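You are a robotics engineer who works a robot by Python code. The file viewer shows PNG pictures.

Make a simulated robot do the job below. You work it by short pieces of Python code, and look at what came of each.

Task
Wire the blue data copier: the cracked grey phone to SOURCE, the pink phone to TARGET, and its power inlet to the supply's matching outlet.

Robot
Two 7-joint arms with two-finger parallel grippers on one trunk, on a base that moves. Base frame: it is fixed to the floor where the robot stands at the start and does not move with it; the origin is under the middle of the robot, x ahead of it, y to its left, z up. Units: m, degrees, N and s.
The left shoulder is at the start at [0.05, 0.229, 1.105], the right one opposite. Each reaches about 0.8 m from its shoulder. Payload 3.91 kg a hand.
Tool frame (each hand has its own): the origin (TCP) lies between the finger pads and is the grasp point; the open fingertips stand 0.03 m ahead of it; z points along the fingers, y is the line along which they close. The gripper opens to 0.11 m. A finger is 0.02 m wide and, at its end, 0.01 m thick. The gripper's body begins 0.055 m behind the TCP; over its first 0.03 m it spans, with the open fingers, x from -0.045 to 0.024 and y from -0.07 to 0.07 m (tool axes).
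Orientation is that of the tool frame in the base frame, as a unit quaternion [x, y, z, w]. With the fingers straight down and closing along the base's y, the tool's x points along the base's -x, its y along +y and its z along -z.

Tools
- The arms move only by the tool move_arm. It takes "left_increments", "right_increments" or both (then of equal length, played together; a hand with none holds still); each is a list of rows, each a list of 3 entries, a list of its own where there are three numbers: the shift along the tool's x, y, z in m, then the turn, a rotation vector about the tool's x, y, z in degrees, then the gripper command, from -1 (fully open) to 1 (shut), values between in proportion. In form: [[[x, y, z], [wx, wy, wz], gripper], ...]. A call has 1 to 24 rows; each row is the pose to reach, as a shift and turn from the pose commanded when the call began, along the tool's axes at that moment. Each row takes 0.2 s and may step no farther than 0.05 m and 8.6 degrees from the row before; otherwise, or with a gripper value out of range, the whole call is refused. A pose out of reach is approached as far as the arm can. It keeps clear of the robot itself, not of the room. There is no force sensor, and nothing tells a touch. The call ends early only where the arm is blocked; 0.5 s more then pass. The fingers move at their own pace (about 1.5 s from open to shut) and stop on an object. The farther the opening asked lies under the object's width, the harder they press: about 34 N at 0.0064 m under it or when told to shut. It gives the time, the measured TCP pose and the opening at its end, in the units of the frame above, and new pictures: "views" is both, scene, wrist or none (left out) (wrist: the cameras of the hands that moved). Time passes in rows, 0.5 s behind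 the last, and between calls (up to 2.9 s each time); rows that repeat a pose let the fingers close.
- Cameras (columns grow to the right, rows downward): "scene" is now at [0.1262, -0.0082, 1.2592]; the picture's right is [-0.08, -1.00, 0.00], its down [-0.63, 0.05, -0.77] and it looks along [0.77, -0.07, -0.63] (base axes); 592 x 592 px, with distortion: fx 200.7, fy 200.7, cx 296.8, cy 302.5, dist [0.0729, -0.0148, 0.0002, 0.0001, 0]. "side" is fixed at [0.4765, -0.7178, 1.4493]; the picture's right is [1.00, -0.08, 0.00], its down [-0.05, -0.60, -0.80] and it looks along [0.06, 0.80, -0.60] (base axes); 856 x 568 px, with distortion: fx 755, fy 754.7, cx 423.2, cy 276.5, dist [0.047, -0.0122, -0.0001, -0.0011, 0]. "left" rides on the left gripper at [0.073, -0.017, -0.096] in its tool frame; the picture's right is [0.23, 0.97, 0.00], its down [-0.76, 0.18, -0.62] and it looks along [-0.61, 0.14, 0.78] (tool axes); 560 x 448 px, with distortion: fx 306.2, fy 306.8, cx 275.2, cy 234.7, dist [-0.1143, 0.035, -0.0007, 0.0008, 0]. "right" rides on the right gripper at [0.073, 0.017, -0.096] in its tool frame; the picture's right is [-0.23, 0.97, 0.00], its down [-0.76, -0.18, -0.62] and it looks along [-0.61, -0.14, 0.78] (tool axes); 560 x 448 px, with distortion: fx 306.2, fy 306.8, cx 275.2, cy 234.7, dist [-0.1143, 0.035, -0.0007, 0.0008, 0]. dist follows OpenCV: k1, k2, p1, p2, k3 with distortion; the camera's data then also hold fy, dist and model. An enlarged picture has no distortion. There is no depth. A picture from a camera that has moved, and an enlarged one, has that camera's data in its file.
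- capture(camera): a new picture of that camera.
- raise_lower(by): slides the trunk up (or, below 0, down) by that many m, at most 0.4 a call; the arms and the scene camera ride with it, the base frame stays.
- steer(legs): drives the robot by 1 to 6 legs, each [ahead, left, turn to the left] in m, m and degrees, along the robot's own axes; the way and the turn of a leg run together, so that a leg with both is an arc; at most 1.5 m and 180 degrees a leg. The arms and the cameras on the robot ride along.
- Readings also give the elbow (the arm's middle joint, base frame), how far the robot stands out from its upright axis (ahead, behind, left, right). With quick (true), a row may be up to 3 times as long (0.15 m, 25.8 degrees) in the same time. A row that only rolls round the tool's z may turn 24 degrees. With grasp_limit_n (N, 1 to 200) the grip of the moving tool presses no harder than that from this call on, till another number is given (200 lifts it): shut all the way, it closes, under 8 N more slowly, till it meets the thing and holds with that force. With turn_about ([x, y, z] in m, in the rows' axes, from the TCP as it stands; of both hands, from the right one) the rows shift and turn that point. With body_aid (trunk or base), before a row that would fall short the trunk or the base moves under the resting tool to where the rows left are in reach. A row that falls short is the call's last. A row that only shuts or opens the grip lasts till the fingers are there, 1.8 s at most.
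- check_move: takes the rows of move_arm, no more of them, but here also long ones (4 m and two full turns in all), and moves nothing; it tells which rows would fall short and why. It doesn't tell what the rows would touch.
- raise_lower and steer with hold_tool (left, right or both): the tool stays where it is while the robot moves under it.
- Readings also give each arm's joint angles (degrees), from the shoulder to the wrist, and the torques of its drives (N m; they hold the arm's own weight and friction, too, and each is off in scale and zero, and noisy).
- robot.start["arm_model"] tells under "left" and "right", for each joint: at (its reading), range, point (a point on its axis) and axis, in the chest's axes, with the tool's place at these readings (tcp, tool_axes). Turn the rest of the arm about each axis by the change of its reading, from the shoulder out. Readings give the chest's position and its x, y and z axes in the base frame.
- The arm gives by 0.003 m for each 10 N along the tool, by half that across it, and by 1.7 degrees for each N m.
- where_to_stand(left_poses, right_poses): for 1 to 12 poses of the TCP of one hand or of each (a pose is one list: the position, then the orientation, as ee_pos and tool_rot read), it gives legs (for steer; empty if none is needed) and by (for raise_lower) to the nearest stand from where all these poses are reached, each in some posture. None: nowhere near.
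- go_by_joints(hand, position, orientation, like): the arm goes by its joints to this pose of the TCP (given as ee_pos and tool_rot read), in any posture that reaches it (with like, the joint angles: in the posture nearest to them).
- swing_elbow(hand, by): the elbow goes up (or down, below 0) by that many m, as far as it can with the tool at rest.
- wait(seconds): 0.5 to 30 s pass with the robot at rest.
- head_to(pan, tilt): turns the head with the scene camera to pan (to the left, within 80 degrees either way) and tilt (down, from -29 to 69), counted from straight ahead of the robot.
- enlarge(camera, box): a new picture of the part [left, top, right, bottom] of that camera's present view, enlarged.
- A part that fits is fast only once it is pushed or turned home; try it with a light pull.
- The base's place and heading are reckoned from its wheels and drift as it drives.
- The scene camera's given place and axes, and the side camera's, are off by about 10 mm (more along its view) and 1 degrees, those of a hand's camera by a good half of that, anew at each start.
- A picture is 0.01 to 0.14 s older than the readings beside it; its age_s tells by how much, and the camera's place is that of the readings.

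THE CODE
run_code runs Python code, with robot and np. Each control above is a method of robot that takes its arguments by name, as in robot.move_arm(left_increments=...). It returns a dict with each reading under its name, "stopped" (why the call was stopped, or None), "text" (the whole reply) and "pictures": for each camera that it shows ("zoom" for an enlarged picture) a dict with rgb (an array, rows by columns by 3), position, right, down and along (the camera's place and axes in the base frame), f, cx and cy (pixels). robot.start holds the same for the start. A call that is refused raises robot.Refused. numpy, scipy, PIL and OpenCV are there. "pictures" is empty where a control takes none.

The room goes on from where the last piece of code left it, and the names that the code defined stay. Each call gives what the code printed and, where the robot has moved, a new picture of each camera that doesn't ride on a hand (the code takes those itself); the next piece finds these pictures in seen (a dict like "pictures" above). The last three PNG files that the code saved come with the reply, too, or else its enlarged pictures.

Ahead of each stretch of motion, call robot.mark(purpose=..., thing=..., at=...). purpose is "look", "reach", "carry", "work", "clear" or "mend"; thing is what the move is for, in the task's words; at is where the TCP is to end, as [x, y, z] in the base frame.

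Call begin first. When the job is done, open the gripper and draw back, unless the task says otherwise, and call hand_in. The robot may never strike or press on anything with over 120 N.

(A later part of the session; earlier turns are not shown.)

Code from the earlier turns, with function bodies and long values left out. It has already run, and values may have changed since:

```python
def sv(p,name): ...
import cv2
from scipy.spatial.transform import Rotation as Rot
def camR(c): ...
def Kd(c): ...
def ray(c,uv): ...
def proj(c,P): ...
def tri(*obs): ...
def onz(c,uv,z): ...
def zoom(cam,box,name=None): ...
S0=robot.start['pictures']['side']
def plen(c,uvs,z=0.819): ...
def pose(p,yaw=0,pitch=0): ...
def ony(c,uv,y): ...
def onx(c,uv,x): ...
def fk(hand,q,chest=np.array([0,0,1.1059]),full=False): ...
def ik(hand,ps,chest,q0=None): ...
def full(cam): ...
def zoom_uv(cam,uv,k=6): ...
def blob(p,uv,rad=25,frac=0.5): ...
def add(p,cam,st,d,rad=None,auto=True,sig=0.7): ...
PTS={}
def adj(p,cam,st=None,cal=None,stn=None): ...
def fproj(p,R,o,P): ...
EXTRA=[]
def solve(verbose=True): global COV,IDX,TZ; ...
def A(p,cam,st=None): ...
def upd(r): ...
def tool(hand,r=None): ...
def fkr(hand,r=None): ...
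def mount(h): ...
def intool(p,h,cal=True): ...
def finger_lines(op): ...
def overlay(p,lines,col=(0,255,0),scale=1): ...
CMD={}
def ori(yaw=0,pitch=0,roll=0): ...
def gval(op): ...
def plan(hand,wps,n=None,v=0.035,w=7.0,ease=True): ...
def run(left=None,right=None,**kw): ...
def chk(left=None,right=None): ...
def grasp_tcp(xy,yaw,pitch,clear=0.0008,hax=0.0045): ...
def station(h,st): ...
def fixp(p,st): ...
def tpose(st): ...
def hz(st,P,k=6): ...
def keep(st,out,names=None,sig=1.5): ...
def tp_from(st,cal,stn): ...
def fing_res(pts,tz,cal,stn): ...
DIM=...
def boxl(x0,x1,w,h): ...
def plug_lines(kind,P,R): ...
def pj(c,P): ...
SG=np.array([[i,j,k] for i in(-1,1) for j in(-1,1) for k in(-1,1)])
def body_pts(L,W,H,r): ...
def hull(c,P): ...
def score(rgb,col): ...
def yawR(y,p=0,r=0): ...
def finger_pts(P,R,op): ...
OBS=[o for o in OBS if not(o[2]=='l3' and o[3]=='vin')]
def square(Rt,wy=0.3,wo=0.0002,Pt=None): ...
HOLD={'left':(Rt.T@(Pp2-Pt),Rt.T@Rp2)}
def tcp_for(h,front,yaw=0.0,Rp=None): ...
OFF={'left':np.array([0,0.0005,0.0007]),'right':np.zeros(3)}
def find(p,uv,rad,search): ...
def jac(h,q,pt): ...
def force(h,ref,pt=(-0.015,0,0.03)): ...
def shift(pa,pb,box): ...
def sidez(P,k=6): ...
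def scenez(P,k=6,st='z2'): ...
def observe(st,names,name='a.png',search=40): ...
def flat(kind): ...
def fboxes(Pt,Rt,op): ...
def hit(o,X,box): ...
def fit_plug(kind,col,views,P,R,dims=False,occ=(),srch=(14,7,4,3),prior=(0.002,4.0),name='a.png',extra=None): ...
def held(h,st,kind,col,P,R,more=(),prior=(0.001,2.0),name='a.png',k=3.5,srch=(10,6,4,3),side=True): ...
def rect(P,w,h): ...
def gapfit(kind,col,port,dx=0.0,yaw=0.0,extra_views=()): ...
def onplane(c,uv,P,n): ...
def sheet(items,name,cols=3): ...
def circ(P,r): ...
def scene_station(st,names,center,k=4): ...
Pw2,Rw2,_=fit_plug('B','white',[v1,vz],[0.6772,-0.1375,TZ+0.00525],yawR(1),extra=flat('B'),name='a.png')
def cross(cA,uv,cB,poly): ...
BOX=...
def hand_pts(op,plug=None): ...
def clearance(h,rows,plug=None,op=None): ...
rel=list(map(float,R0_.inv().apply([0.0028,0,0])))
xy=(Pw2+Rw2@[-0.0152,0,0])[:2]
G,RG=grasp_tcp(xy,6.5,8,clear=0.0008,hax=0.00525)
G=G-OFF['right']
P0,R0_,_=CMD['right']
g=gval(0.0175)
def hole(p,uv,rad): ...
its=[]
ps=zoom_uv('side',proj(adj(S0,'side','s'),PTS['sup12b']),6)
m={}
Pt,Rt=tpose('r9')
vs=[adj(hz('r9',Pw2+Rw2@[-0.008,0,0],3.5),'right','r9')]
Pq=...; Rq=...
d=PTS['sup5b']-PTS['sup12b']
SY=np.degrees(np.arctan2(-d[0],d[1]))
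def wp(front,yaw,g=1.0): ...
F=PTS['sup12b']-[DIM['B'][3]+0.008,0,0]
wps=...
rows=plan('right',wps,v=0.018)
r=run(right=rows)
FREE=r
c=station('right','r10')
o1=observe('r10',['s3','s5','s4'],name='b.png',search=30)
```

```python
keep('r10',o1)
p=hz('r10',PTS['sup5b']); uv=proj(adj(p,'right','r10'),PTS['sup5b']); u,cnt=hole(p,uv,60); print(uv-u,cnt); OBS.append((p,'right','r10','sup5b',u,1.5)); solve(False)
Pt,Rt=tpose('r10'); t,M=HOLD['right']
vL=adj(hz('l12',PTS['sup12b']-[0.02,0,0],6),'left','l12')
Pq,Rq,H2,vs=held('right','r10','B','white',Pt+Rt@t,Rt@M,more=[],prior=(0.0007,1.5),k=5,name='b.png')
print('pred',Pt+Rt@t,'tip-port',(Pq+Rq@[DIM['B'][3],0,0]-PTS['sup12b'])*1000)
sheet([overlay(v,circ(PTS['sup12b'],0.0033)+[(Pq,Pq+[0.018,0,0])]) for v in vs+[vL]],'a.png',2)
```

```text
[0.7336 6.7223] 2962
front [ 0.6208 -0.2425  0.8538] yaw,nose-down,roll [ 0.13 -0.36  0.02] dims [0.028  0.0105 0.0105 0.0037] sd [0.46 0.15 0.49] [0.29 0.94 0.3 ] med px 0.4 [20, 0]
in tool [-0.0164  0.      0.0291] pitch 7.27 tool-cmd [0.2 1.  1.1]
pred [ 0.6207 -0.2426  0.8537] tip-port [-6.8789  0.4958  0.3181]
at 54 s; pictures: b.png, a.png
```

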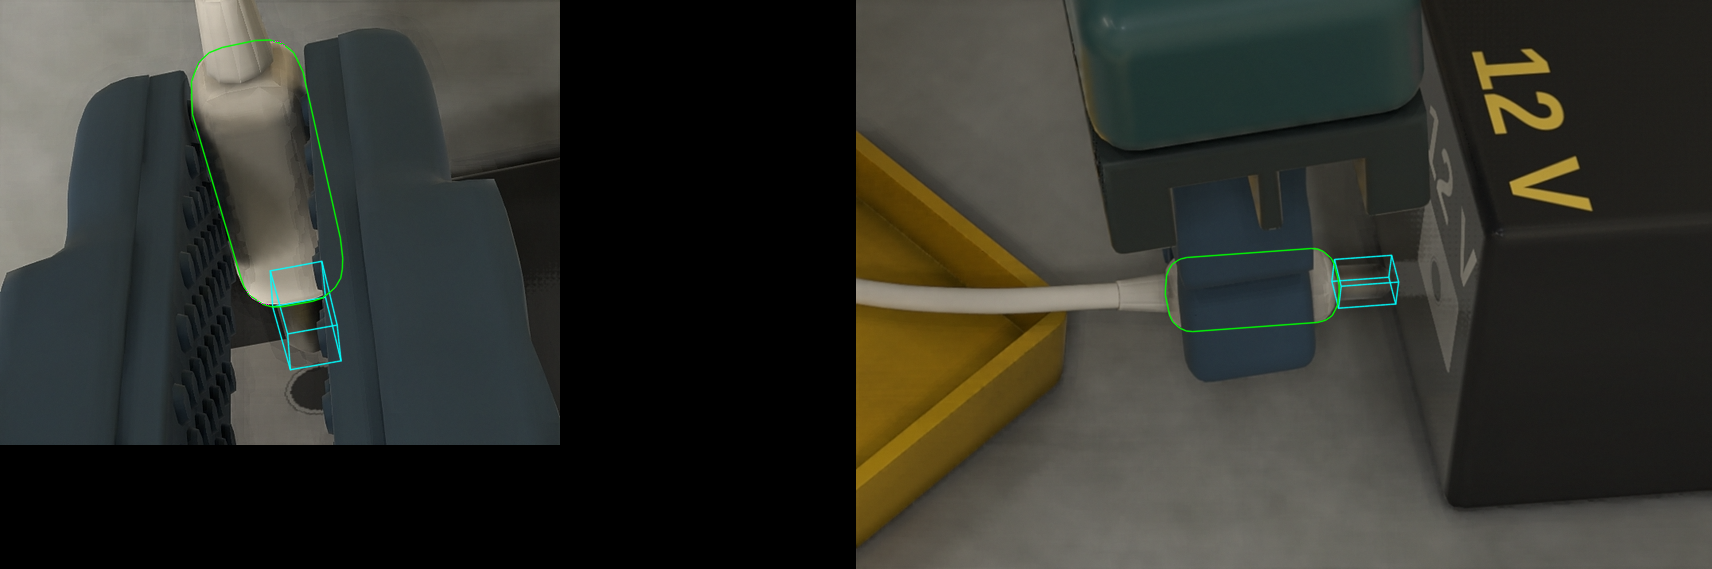

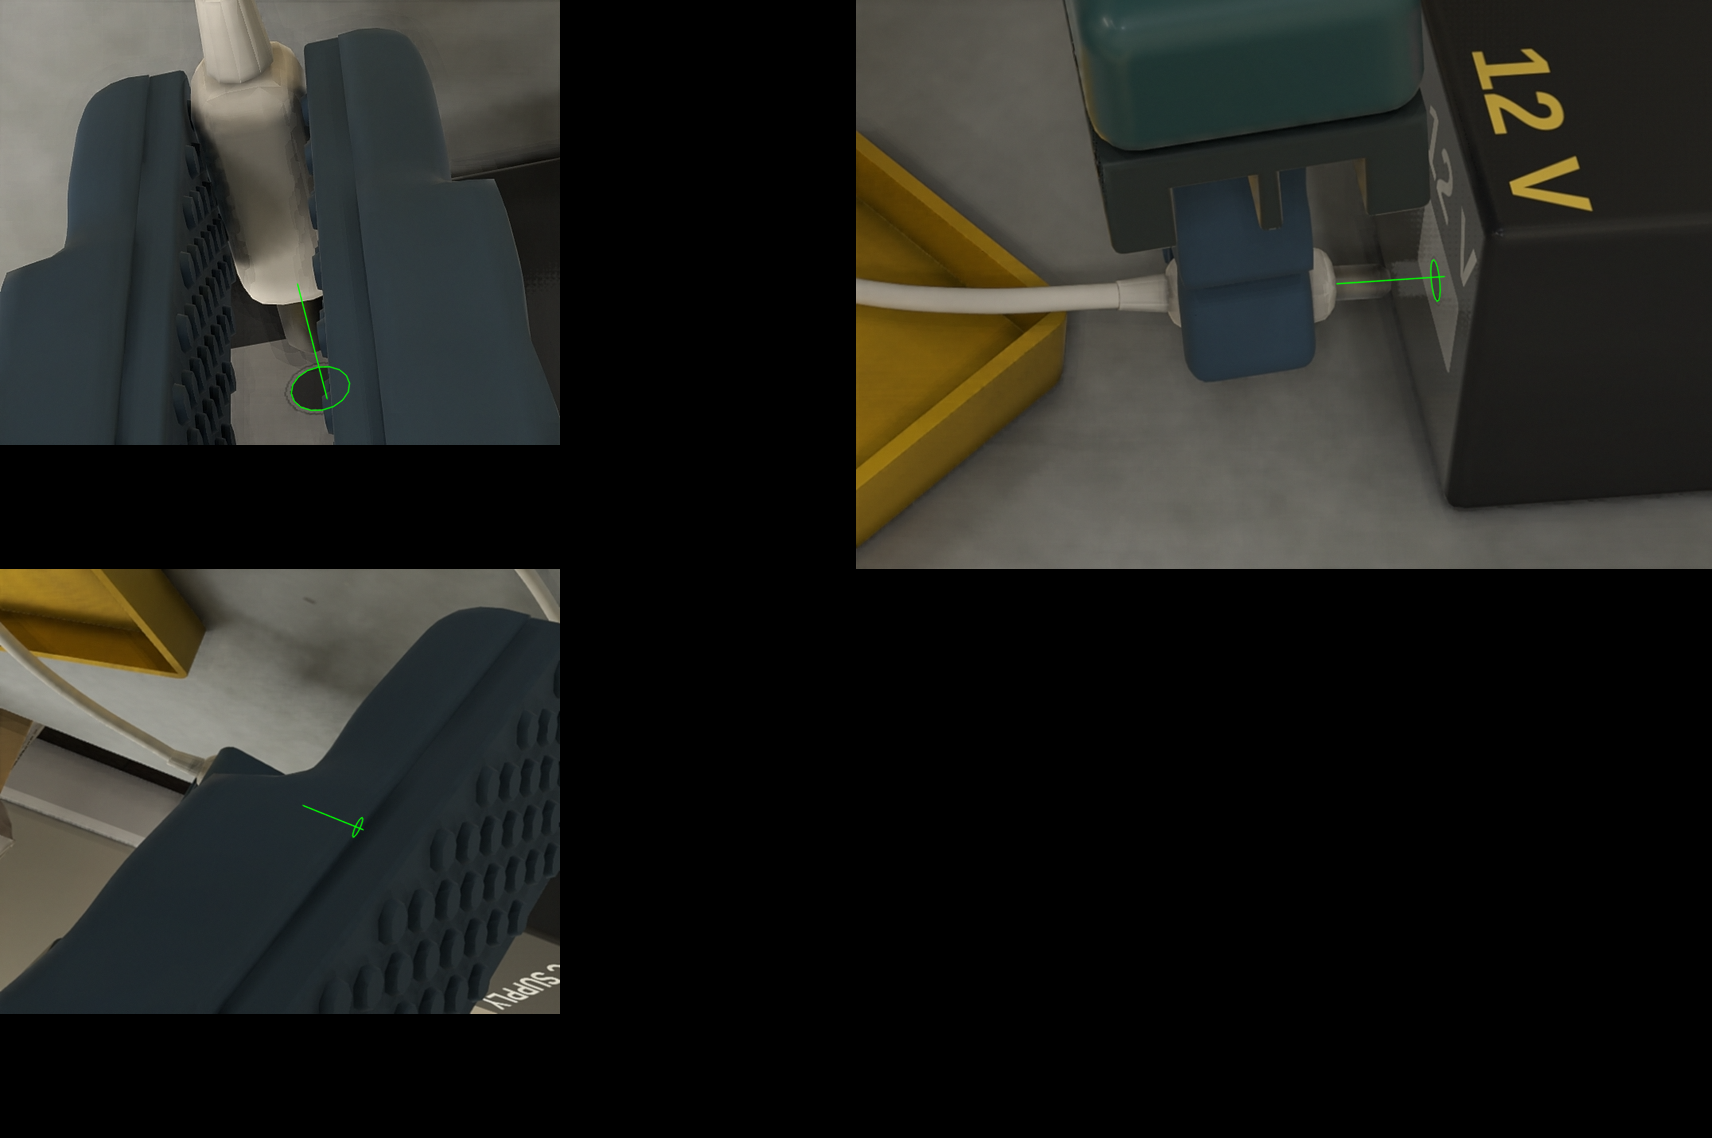

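```python
P0,R0_,_=CMD['right']; PRE=P0.copy()
a=P0+[0.005,-0.0006,0.0]; b=P0+[0.0235,-0.0006,0.0002]
box=[490,410,690,543]; pb=zoom('side',box)
robot.mark(purpose='work',thing="push the white plug into the supply's 12 V outlet",at=list(map(float,b)))
r=run(right=plan('right',[(a,R0_,1.0),(b,R0_,1.0)],n=8)); print('F',force('right',FREE))
p2=zoom('side',box); sc=p2['f']/0.78/1000
print('supply front shift mm',shift(pb,p2,(225,400,300,470))[0]/sc,'back',shift(pb,p2,(600,330,690,450))[0]/sc)
c=station('right','r11')
sheet([p2,hz('r11',PTS['sup12b']-[0.008,0,0],4),sidez(PTS['sup12b'])],'b.png',2)
```

```text
right cmd [ 0.6239 -0.2442  0.8795] err mm [-4.   0.3  1.5] deg [-0.02  0.71  0.15] open 0.0098 
  q [85.4, 49.7, -92.6, 98.0, -99.0, 79.8, -131.0] tau [10.52, -0.24, 7.7, -0.46, -1.43, -1.08, -0.15] elbow [0.3856, -0.4538, 1.1008]
F [ 7.4 -0.3  0.2]
supply front shift mm [ 2.6026 -0.8332] back [ 0.2565 -0.5425]
r11 read-cmd [-4.   0.3  1.5] fk-cmd [-4.6  0.9  0.8] cam-cmd [-4.4  1.8 -0.7] rot [-0.02  0.64  0.16]
at 56 s; pictures: scene, side, b.png
```

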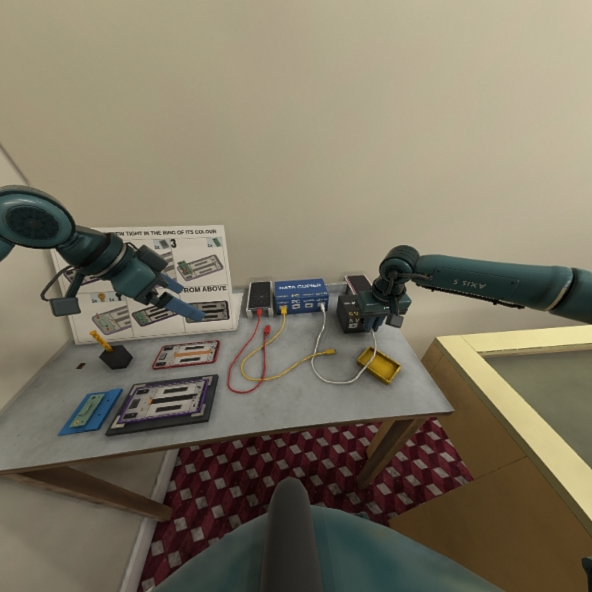

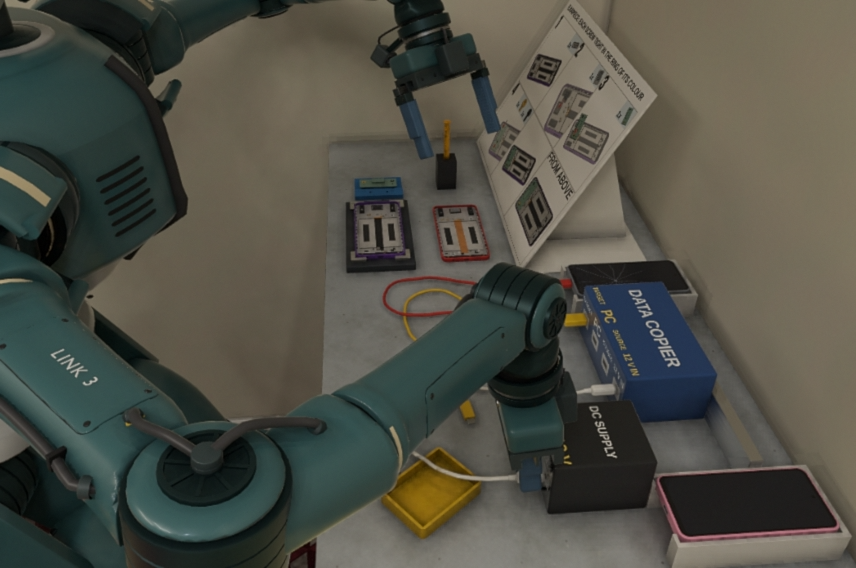

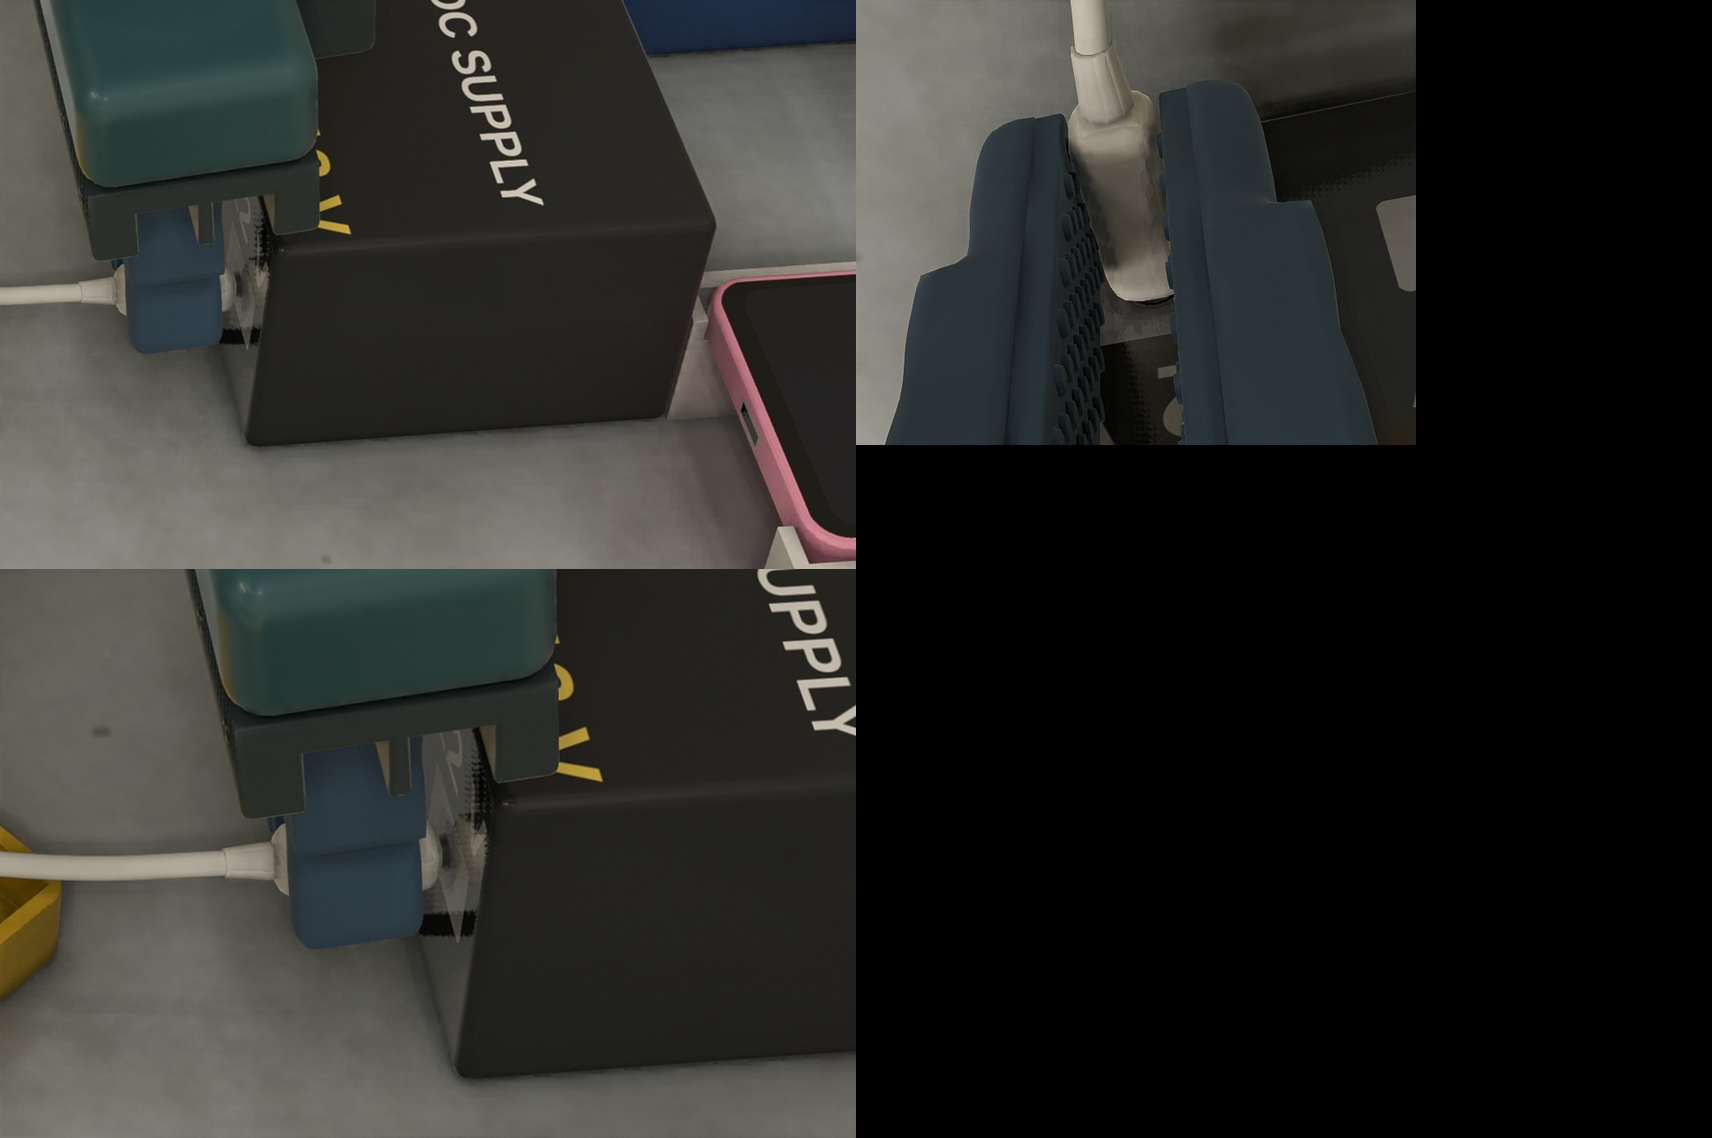

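```python
P0,R0_,_=CMD['right']; pq=sidez(PTS['sup12b'])
r=run(right=plan('right',[(P0+[0.005,0,0.0003],R0_,1.0)],n=3)); print('F',force('right',FREE))
p3=zoom('side',box); pq2=sidez(PTS['sup12b']); sc2=pq['f']/0.78/1000
print('supply corner shift mm',shift(pq,pq2,(430,440,520,530))[0]/sc2,'plug',shift(pq,pq2,(200,250,285,335))[0]/sc2)
c=station('right','r12')
sheet([p3,hz('r12',PTS['sup12b']-[0.008,0,0],4),pq2],'b.png',2)
```

```text
right cmd [ 0.6289 -0.2442  0.8798] err mm [-8.6  0.7  2.3] deg [-0.03  1.17  0.27] open 0.0098 
  q [85.4, 49.1, -92.6, 97.0, -98.4, 80.2, -131.7] tau [12.18, -0.36, 9.45, -1.93, -2.62, -2.12, -0.2] elbow [0.388, -0.4541, 1.1012]
F [14.7 -0.3  0.6]
supply corner shift mm [ 0.016  -0.0095] plug [ 1.3012 -0.239 ]
r12 read-cmd [-8.6  0.7  2.3] fk-cmd [-9.1  1.6  0.2] cam-cmd [-7.3  1.2 -0.4] rot [-0.02  1.22  0.28]
at 57 s; pictures: scene, side, b.png
```

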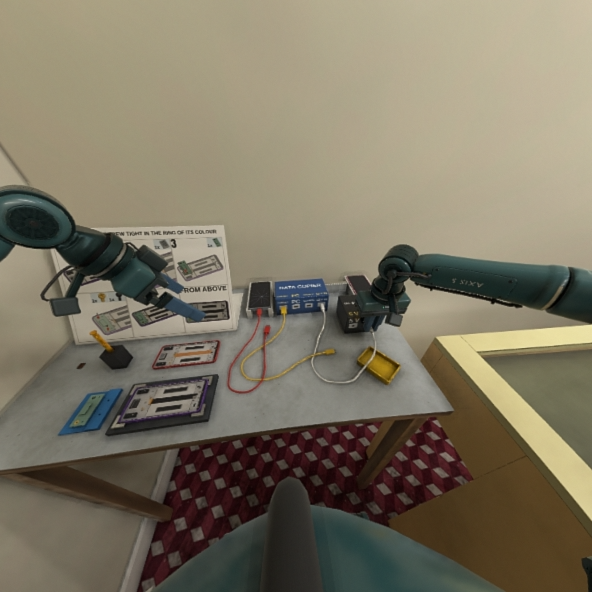

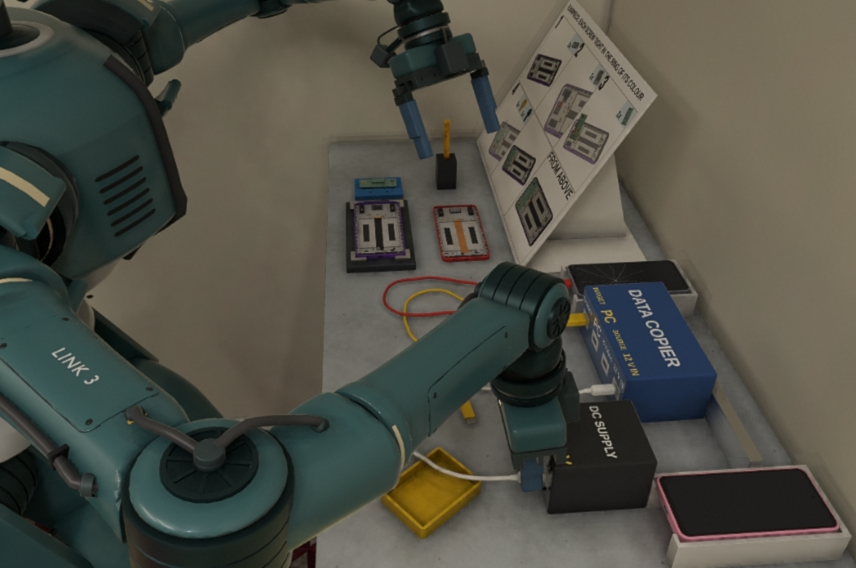

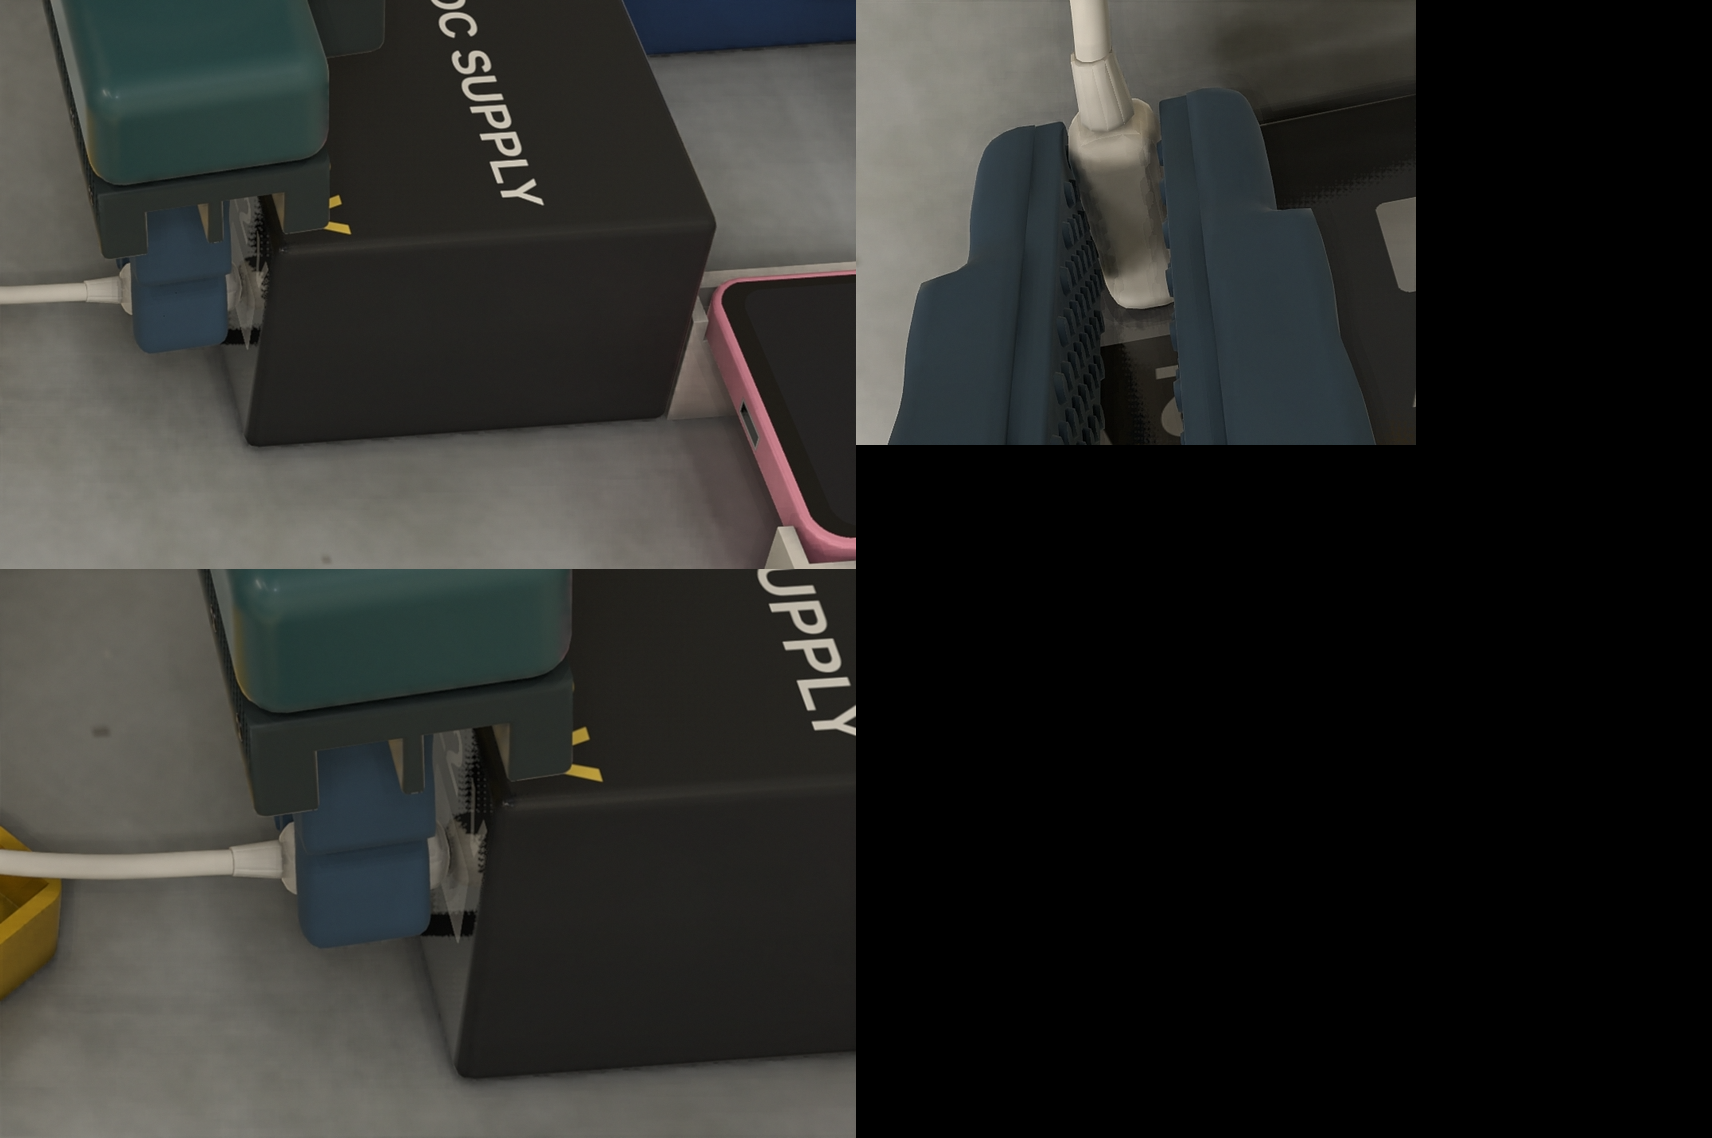

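```python
P0,R0_,_=CMD['right']
Rn=Rot.from_euler('z',1.2,degrees=True)*R0_
T=np.array([0.6064,P0[1]-0.0006,P0[2]-0.0004])
robot.mark(purpose='work',thing="light pull on the white plug in the supply",at=list(map(float,T)))
r=run(right=plan('right',[(T,Rn,1.0)],n=7)); print('F',force('right',FREE))
p4=zoom('side',box); pq3=sidez(PTS['sup12b'])
c=station('right','r13')
sheet([p4,hz('r13',PTS['sup12b']-[0.02,0,0],4),pq3],'b.png',2)
```

```text
right cmd [ 0.6064 -0.2448  0.8794] err mm [-0.2  0.4  1.1] deg [ 0.04 -0.43 -0.13] open 0.0098 
  q [85.1, 52.2, -92.6, 102.5, -100.4, 79.2, -129.8] tau [8.38, -0.19, 5.76, 1.25, 0.33, 0.25, -0.2] elbow [0.3738, -0.4641, 1.1001]
F [-2.6  0.   0.3]
r13 read-cmd [-0.2  0.4  1.1] fk-cmd [ 0.6 -0.5  1.3] cam-cmd [0.5 0.4 0.1] rot [ 0.06 -0.38 -0.02]
at 59 s; pictures: scene, side, b.png
```

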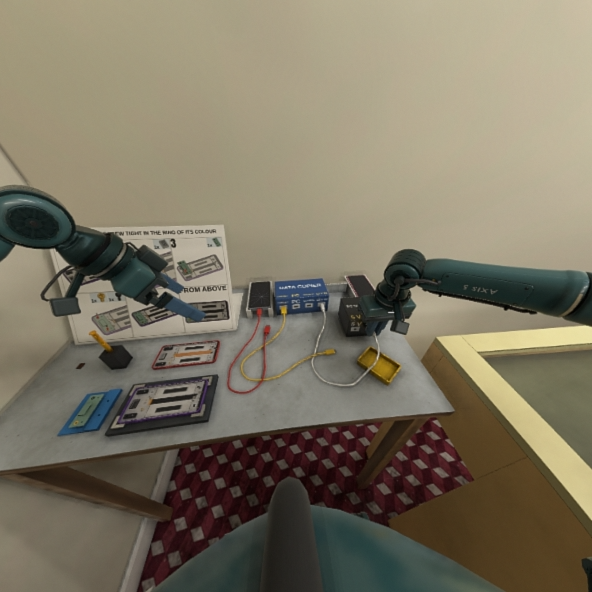

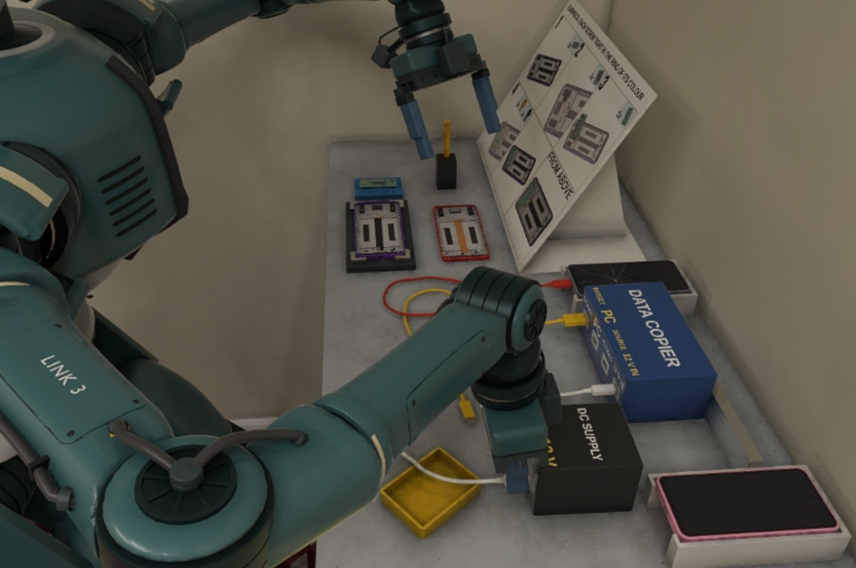

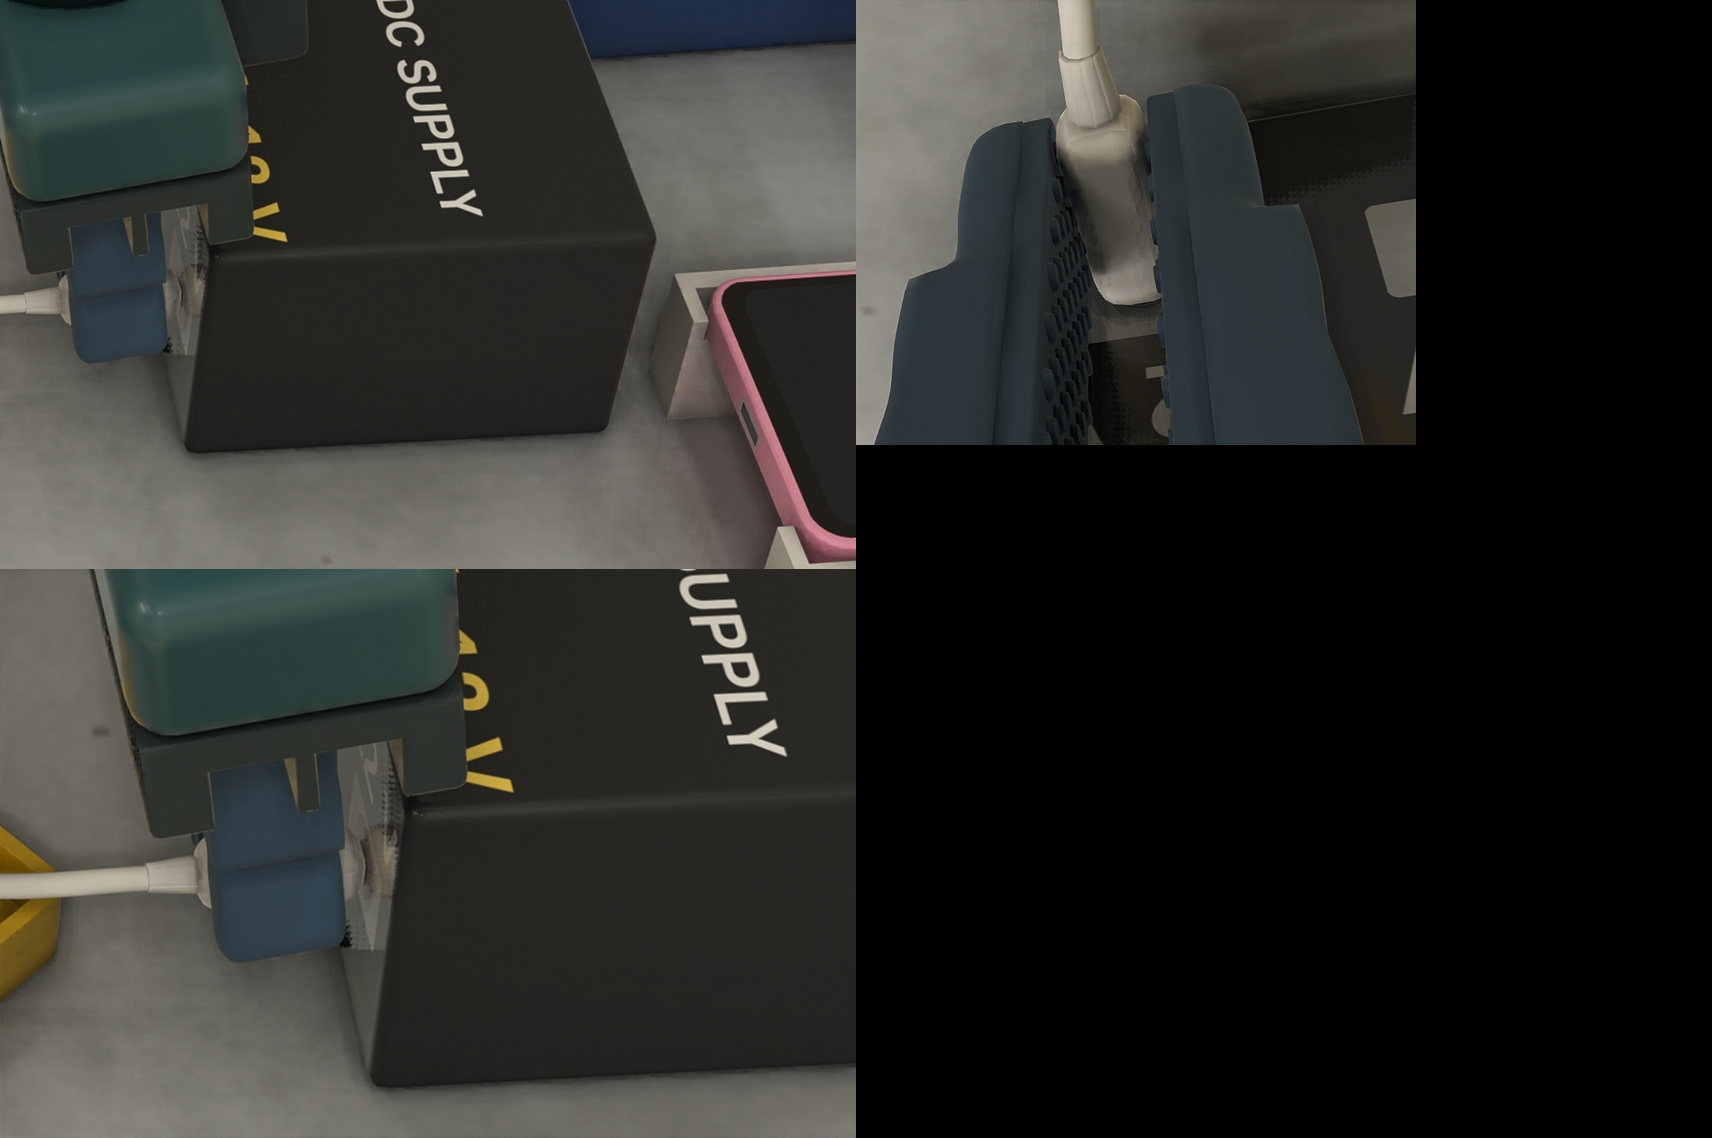

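```python
a4=adj(p4,'side','s'); a3=adj(p3,'side','s'); ab=adj(pb,'side','s')
def edge_bottom(p,xs,y0):
    g=cv2.GaussianBlur(p['rgb'].astype(np.float32).mean(2),(0,0),1.0); out=[]
    for x,y in zip(xs,y0):
        y=int(y); col=g[y-14:y+15,x-3:x+4].mean(1); d=np.gradient(col); j=np.argmax(d); out.append(onz(p,(x,y-14+j),TZ+0.001))
    return np.array(out)
for nm,a_,xs,ys in(('before',ab,[260,640],[447,420]),('post',a3,[270,650],[445,418]),('now',a4,[210,590],[451,431])):
    e=edge_bottom(a_,xs,ys); print(nm,e[:,:2].ravel(),np.degrees(np.arctan2(e[1,1]-e[0,1],e[1,0]-e[0,0])))
print('BR top',onz(a4,(655,238),0.8875),'FR top',onz(a4,(215,258),0.8875), 'post pos',onz(a3,(716,225),0.8875),onz(a3,(281,250),0.8875))
pp=zoom_uv('side',proj(adj(S0,'side','s'),[0.735,-0.289,0.854]),6); u,cnt=hole(pp,proj(adj(pp,'side','s'),[0.7442,-0.289,0.8537]),36); print(u,cnt,onz(adj(pp,'side','s'),u,0.8536))
PTS['pink']=onz(adj(pp,'side','s'),u,0.8536); PINK_SIDE=(pp,u)
p=scene_station('z4',['pc','source','s3','s5'],[0.60,-0.10,TZ+0.01],3); solve(False)
vy=scenez([0.575,-0.118,TZ+0.004],6,st='z4')
o=observe('l12',['pc','source','s1'],name=None,search=12)
cl=station('left','l13'); o=observe('l13',['pc','source','s1','s3','s2'],name=None,search=12); keep('l13',o,sig=1.0); solve(False)
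vl=adj(hz('l13',[0.575,-0.118,TZ+0.004],6),'left','l13')
sheet([(pp,{'pink':u}),p,vy,vl,sidez([0.575,-0.118,TZ+0.004])],'a.png',2)
```

```text
before [ 0.6437 -0.2632  0.7334 -0.2631] 0.03159977976973063
post [ 0.6462 -0.2626  0.7361 -0.2622] 0.20871593102243927
now [ 0.6321 -0.2631  0.7209 -0.2652] -1.3660752191075205
BR top [ 0.7246 -0.2646  0.8875] FR top [ 0.627  -0.2621  0.8875] post pos [ 0.7392 -0.2621  0.8875] [ 0.6418 -0.2611  0.8875]
[482.5055 284.7464] 548 [ 0.7437 -0.2895  0.8536]
pc [-0.1  0.1] 54
source [0.  0.2] 51
s3 [0.  0.4] 16
s5 [-0.4  8.5] 114
pc pred-found mm [ 0.31 -0.46] 597
source pred-found mm [ 0.17 -0.46] 484
s1 pred-found mm [-0.05 -0.49] 72
l13 read-cmd [-1.  -0.1 -0.9] fk-cmd [-0.2 -0.7 -0.2] cam-cmd [-0.3 -1.3  0.4] rot [ 0.12 -0.1   0.23]
pc pred-found mm [ 0.36 -0.09] 598
source pred-found mm [ 0.09 -0.03] 484
s1 pred-found mm [ 0.25 -0.33] 74
s3 pred-found mm [-0.23 -0.41] 152
s2 pred-found mm [ 0.24 -0.38] 98
at 59 s; pictures: a.png
```

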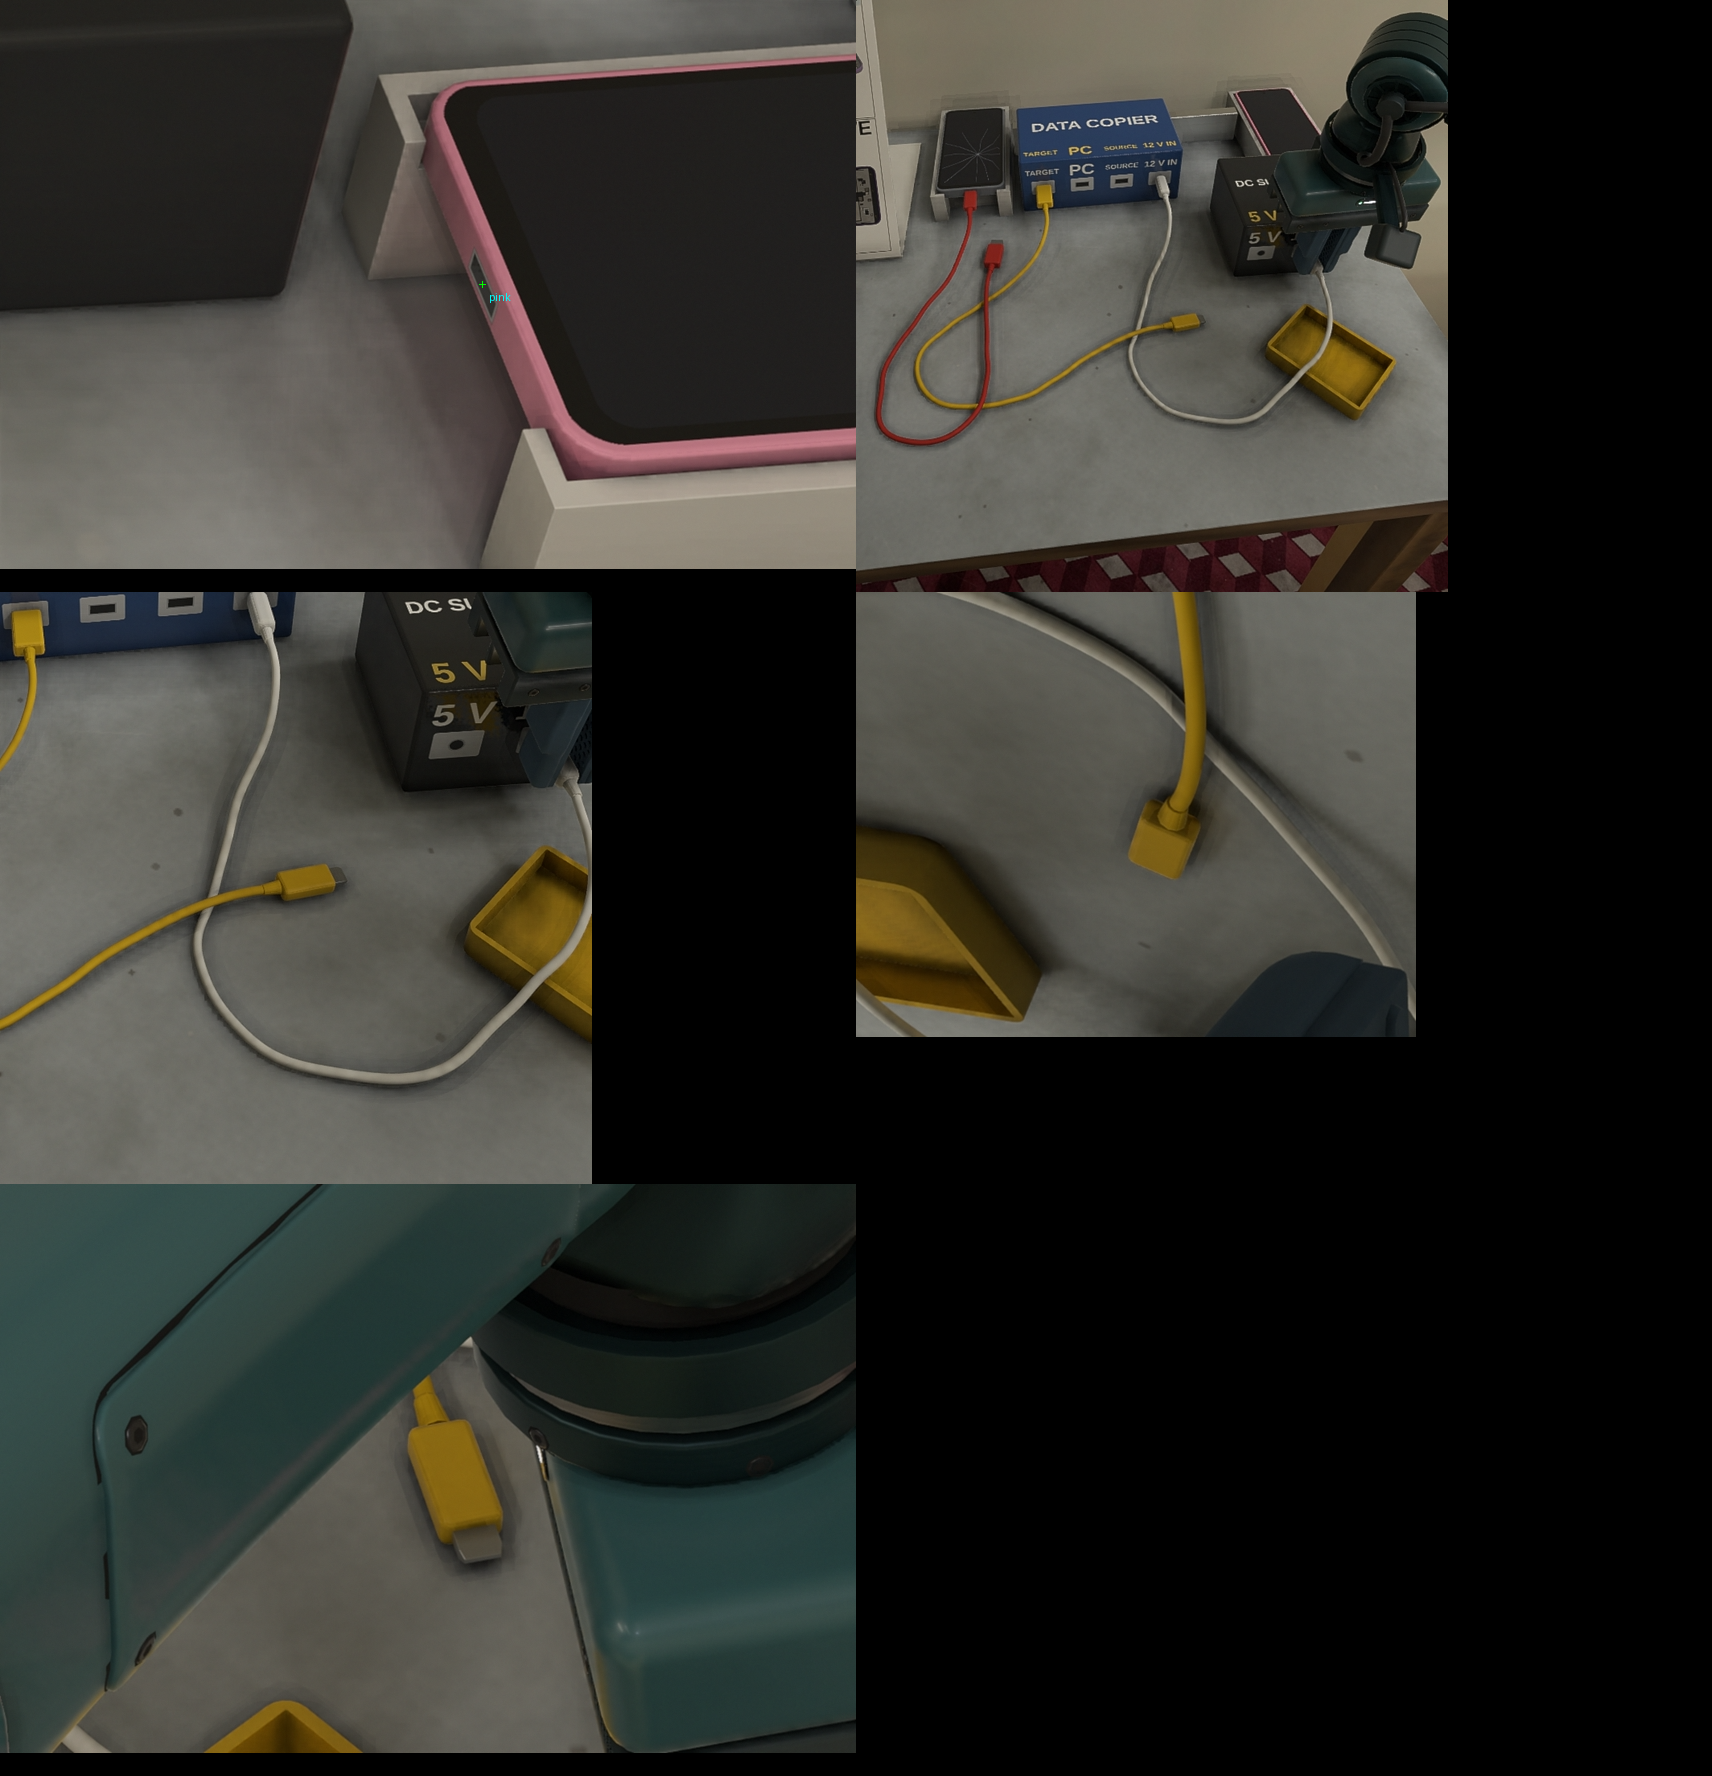

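```python
vs_=sidez([0.575,-0.118,TZ+0.004])
print(onz(vs_,(472,345),TZ+0.004),onz(vs_,(440,255),TZ+0.005))
Pyc,Ryc,_=fit_plug('C','yellow',[vs_,vy,vl],onz(vs_,(472,345),TZ+0.004),yawR(-78,3),srch=(20,12,7,4,3),prior=(0.004,10),name='a.png')
```

```text
[ 0.5814 -0.1328  0.8236] [ 0.5783 -0.1102  0.8246]
front [ 0.5815 -0.1329  0.8231] yaw,nose-down,roll [-80.92   5.1    1.45] dims [0.024  0.012  0.0075 0.0015] sd [0.07 0.13 0.17] [1.29 0.71 0.25] med px 0.47 [104, 55, 80]
at 59 s; pictures: a.png
```

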